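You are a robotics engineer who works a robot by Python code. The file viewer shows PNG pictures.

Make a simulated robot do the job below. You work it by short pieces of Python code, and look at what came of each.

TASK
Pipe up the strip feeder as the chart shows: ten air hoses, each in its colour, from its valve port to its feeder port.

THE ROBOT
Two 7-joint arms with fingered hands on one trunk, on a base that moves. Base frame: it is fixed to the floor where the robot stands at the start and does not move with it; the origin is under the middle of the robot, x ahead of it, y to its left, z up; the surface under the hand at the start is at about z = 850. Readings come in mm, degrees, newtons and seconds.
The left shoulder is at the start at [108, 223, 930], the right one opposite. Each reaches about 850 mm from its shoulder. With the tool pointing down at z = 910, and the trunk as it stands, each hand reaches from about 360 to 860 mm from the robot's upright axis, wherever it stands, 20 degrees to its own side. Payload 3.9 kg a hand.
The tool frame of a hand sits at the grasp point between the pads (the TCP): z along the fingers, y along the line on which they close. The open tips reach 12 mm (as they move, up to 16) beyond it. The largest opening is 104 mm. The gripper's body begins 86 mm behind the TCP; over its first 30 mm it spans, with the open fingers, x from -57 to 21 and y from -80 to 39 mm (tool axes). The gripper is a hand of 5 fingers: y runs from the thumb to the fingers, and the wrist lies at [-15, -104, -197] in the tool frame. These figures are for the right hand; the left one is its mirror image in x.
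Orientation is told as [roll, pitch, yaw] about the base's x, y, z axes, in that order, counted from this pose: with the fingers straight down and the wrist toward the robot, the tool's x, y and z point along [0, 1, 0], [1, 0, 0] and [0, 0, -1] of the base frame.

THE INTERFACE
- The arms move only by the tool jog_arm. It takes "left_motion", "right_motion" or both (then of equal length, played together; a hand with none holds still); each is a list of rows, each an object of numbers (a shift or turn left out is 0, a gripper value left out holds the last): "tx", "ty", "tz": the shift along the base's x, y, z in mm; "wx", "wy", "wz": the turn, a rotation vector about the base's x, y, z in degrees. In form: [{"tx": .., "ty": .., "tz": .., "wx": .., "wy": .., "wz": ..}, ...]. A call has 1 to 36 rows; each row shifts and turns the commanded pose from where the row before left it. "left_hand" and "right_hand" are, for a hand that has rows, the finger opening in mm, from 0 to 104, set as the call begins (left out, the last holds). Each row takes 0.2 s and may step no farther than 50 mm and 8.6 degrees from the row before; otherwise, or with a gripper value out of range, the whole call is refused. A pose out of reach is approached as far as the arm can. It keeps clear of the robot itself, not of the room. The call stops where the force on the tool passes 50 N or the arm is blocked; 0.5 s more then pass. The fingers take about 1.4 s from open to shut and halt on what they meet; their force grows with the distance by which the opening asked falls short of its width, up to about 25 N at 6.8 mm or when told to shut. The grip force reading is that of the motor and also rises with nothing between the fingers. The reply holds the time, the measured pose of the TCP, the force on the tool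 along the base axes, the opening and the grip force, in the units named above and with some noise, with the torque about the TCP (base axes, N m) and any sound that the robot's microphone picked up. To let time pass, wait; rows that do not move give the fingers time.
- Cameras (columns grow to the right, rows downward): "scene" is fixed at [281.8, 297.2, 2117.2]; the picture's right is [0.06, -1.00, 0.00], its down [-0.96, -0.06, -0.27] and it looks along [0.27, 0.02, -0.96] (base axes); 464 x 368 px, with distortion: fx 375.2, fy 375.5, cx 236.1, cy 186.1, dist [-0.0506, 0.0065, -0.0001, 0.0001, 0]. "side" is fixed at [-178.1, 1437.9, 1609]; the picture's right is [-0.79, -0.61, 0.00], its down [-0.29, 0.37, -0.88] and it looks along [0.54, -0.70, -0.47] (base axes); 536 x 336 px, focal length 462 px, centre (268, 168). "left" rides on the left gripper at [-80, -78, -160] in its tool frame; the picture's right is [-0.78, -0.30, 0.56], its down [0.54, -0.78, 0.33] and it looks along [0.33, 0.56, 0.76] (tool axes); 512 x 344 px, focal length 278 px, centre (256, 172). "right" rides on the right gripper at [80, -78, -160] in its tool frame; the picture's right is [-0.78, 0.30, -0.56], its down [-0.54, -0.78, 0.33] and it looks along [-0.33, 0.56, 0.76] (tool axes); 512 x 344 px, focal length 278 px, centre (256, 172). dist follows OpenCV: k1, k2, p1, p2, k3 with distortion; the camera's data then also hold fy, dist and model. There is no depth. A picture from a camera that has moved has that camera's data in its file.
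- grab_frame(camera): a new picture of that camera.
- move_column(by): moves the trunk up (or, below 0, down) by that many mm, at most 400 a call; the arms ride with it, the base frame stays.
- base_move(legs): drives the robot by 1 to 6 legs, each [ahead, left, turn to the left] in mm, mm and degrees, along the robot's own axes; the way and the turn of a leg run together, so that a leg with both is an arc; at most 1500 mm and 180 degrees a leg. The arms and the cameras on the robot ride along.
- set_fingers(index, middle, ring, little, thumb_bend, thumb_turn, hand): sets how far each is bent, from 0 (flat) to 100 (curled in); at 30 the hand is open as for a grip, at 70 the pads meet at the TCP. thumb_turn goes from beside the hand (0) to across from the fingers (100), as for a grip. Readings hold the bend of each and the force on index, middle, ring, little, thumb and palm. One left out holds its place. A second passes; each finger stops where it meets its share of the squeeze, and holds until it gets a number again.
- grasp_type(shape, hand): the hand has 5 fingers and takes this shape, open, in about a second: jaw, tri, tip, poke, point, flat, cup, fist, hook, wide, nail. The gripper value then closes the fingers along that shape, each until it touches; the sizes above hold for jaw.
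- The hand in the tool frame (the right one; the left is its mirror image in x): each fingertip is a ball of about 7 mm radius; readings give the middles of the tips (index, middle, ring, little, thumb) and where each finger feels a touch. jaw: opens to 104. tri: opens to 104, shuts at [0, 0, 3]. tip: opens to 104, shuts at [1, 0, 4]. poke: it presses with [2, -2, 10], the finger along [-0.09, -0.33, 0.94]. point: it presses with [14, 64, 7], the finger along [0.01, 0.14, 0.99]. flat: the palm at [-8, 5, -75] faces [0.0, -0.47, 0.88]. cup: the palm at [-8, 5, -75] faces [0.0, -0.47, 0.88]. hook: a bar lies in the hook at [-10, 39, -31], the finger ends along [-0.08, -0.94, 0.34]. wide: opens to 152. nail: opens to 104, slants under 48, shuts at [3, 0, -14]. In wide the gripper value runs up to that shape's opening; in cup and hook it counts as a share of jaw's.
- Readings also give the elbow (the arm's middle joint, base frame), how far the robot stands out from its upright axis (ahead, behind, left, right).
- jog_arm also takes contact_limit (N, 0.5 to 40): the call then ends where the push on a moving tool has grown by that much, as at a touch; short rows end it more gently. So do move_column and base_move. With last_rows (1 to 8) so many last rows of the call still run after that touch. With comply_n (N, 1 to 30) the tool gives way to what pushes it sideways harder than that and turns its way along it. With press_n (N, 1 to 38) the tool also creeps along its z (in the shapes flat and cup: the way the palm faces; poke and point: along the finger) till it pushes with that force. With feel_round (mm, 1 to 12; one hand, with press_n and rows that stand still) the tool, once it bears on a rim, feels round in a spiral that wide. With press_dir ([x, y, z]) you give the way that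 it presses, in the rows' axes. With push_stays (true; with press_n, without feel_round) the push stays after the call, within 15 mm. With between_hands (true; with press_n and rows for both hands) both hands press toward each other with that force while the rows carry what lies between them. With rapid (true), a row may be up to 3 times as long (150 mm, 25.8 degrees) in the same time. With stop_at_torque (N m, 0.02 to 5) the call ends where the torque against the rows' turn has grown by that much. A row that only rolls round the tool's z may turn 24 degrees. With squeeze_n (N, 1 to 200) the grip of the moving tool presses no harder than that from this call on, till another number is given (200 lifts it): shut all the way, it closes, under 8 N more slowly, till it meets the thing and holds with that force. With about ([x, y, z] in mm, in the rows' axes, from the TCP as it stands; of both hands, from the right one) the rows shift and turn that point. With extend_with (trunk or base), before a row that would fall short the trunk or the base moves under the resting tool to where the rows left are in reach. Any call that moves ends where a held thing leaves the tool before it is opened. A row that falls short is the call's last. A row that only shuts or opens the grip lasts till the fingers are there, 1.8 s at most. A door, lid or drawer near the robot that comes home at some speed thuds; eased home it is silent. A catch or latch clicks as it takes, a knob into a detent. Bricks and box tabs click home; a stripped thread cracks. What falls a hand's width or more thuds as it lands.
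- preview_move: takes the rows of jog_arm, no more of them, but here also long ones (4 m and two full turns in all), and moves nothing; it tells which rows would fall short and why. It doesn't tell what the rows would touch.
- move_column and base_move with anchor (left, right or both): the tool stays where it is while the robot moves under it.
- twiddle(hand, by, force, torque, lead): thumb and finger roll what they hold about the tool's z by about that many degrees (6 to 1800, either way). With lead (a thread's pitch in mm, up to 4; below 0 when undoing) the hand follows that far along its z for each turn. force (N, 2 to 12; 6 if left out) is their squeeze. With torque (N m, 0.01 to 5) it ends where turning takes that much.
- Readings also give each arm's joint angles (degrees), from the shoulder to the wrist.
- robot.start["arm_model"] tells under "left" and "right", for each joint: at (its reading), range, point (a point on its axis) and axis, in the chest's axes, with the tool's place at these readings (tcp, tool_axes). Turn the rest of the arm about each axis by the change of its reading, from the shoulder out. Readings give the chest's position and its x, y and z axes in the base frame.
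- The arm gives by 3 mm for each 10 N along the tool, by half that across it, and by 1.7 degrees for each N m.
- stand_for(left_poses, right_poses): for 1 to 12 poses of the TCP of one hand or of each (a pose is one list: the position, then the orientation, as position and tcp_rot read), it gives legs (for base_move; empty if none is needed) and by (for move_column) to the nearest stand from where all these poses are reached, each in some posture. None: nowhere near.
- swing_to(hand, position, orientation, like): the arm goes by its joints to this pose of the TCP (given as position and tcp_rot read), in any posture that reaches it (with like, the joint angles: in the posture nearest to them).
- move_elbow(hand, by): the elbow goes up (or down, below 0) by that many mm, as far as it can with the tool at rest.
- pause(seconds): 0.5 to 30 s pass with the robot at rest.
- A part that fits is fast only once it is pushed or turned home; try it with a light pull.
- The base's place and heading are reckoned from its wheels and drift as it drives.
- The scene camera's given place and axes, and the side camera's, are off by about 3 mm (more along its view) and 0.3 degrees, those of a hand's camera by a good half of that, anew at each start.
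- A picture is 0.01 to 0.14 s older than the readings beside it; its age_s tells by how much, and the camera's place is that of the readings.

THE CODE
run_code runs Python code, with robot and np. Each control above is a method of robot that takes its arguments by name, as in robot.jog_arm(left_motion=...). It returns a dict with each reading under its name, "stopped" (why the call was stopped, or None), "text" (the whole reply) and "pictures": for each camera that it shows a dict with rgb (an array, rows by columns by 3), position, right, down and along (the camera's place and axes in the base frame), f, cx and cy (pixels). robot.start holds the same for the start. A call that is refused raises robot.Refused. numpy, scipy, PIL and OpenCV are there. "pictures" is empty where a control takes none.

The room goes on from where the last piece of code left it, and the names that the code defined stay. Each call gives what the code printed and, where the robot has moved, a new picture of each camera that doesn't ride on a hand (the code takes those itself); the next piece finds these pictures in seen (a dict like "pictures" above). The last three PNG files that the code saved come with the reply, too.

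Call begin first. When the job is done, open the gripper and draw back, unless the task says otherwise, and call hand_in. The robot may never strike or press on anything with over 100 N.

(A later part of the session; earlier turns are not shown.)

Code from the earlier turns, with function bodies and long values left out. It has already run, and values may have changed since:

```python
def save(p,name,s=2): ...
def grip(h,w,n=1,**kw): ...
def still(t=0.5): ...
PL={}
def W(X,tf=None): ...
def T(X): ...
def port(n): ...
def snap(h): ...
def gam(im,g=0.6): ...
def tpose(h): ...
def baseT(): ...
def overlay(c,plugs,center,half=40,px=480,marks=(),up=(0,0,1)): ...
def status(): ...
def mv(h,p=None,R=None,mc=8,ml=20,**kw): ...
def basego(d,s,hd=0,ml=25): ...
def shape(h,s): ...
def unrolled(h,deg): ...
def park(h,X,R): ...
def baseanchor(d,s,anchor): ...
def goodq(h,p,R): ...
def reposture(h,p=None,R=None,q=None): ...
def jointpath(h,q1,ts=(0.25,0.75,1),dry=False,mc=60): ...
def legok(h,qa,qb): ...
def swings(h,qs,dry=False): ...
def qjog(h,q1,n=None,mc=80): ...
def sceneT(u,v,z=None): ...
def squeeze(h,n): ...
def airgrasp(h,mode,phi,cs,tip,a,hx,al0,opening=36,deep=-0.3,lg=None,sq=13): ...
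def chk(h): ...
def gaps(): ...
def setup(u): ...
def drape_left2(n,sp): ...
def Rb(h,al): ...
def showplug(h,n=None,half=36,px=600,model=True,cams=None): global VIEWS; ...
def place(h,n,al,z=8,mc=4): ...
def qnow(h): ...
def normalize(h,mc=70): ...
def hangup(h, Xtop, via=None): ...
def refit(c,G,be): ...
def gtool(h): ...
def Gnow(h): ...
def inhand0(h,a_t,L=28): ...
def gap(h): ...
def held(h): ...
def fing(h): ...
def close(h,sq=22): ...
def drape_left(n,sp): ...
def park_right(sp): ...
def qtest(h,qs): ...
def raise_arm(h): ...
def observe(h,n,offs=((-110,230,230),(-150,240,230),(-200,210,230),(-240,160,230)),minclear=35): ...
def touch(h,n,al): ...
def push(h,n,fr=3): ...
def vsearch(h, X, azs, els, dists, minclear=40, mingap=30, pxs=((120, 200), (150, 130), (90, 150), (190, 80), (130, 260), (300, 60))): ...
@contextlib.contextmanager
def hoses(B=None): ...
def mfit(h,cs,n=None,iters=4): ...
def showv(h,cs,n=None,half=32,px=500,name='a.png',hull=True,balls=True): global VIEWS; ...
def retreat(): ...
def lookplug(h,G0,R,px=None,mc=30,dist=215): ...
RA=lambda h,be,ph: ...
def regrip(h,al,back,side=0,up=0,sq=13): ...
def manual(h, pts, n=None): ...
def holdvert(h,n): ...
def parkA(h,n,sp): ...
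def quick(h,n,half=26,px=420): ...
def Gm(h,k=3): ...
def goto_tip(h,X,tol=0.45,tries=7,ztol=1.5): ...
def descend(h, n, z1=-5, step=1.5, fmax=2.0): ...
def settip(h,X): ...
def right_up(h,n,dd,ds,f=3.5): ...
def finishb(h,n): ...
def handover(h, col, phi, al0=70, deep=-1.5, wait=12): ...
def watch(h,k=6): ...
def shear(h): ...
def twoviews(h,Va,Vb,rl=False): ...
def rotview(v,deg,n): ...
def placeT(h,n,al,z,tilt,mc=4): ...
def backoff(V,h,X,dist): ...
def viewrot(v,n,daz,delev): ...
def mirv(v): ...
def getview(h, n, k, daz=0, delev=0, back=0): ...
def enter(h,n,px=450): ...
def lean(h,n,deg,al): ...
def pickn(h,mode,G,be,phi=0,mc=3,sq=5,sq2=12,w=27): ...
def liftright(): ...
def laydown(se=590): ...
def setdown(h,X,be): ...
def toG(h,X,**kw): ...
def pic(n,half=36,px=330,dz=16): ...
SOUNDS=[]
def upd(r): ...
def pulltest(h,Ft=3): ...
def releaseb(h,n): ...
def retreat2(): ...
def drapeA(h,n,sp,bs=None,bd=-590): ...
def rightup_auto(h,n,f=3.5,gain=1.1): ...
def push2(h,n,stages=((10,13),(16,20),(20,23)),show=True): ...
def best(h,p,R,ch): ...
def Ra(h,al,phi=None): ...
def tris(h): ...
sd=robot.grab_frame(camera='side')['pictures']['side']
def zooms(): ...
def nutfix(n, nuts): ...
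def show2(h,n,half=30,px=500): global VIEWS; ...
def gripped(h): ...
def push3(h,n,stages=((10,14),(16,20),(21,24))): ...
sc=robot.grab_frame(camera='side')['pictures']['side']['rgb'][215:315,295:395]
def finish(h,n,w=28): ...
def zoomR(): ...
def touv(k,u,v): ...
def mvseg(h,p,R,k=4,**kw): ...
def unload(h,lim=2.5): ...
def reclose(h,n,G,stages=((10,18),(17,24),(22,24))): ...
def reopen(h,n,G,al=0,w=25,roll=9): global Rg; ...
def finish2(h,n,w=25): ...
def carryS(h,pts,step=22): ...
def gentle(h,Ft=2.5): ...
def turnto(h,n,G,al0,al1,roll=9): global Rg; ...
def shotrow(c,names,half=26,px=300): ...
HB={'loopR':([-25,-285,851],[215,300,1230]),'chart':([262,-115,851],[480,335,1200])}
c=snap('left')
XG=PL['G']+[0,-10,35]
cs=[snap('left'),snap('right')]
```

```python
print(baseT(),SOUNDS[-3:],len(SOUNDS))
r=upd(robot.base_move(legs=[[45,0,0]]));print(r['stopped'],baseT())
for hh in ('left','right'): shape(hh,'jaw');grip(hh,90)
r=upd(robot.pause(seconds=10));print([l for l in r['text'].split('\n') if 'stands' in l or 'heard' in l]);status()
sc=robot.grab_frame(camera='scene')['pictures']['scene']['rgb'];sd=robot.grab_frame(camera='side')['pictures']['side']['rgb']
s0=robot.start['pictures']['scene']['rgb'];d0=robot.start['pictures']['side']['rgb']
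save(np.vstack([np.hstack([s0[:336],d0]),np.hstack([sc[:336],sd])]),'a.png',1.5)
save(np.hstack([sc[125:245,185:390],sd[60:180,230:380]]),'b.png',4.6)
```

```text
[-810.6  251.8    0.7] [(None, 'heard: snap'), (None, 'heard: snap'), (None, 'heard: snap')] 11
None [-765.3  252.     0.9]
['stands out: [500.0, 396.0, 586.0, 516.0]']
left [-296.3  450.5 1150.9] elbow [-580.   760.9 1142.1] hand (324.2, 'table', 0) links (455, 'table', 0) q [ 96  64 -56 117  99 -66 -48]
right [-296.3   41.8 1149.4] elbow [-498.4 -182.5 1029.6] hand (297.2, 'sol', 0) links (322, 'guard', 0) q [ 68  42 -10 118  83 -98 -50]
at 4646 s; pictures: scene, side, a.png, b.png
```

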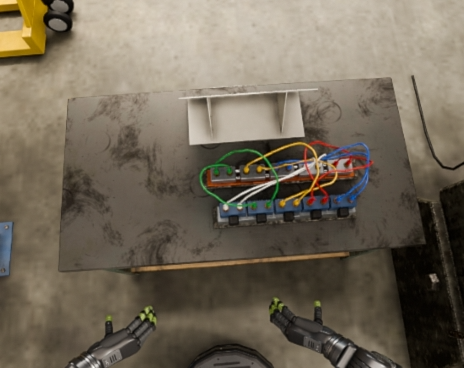

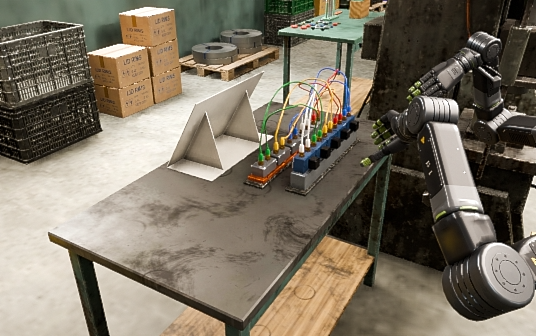

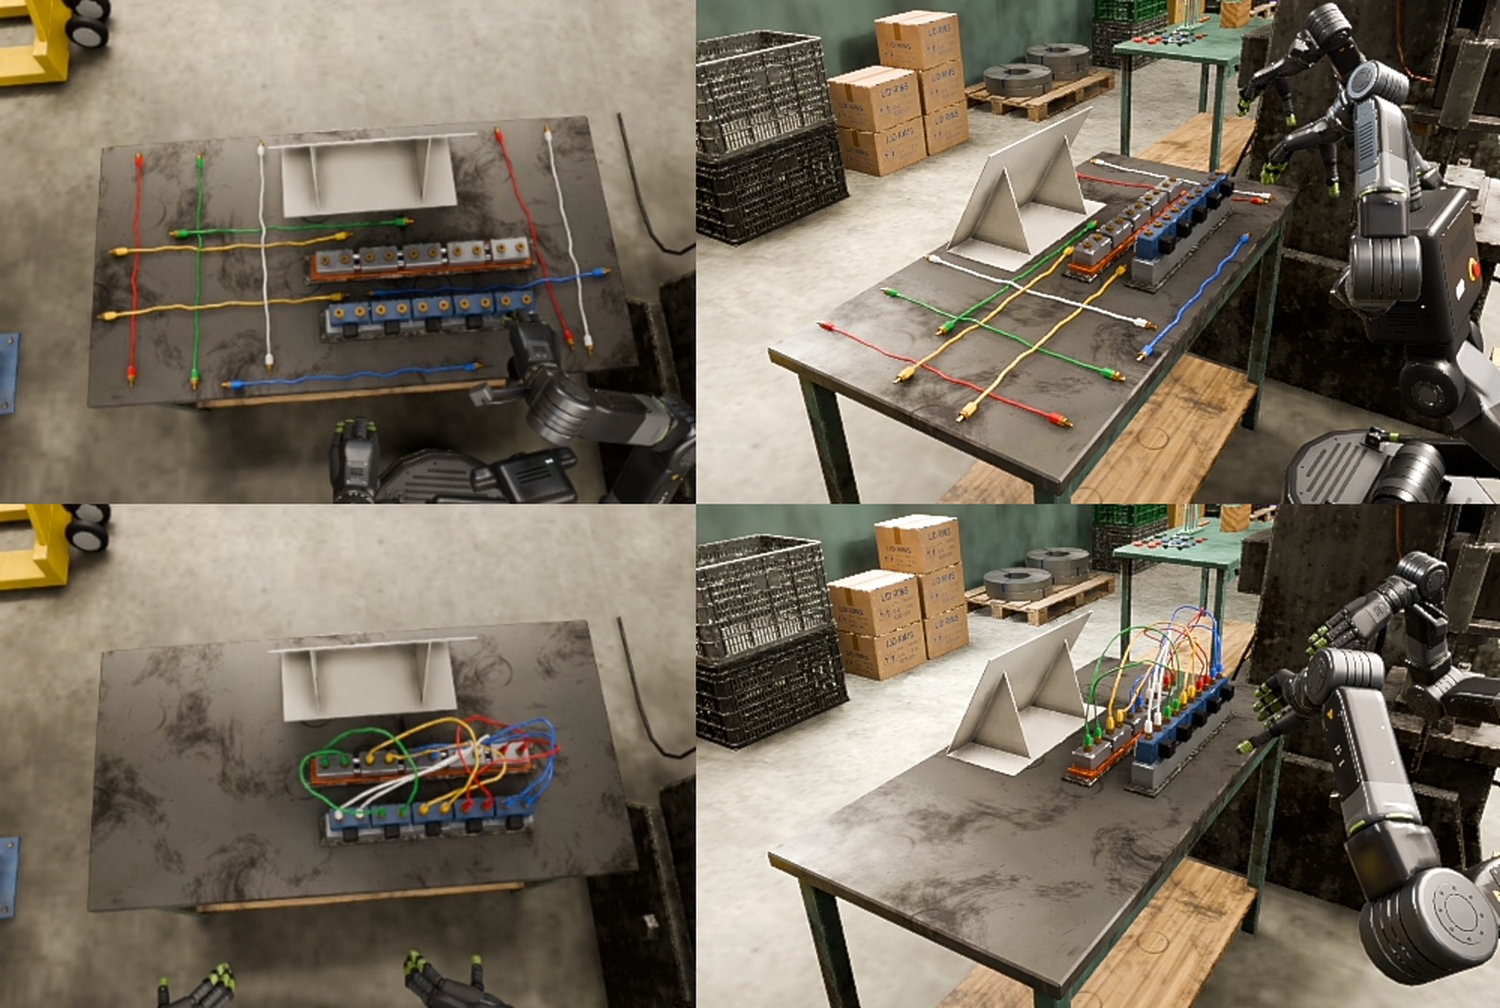

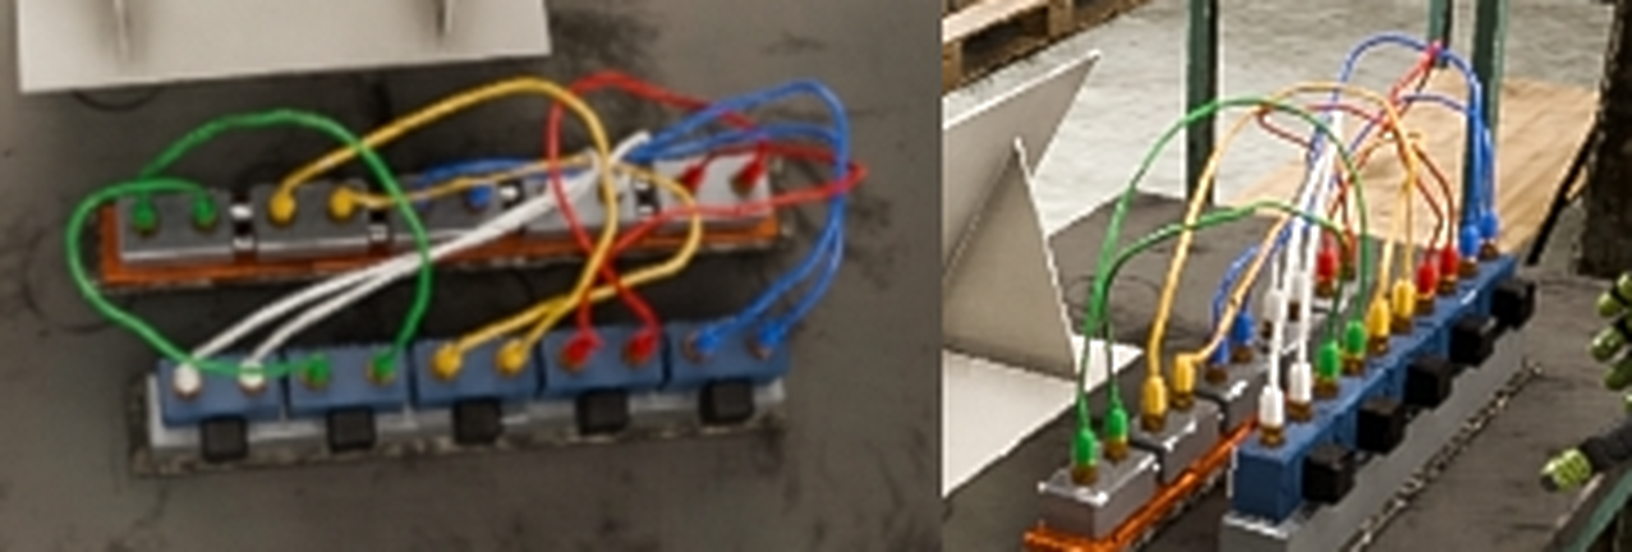

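Request:
hand_in()

```text
Handed in.
```

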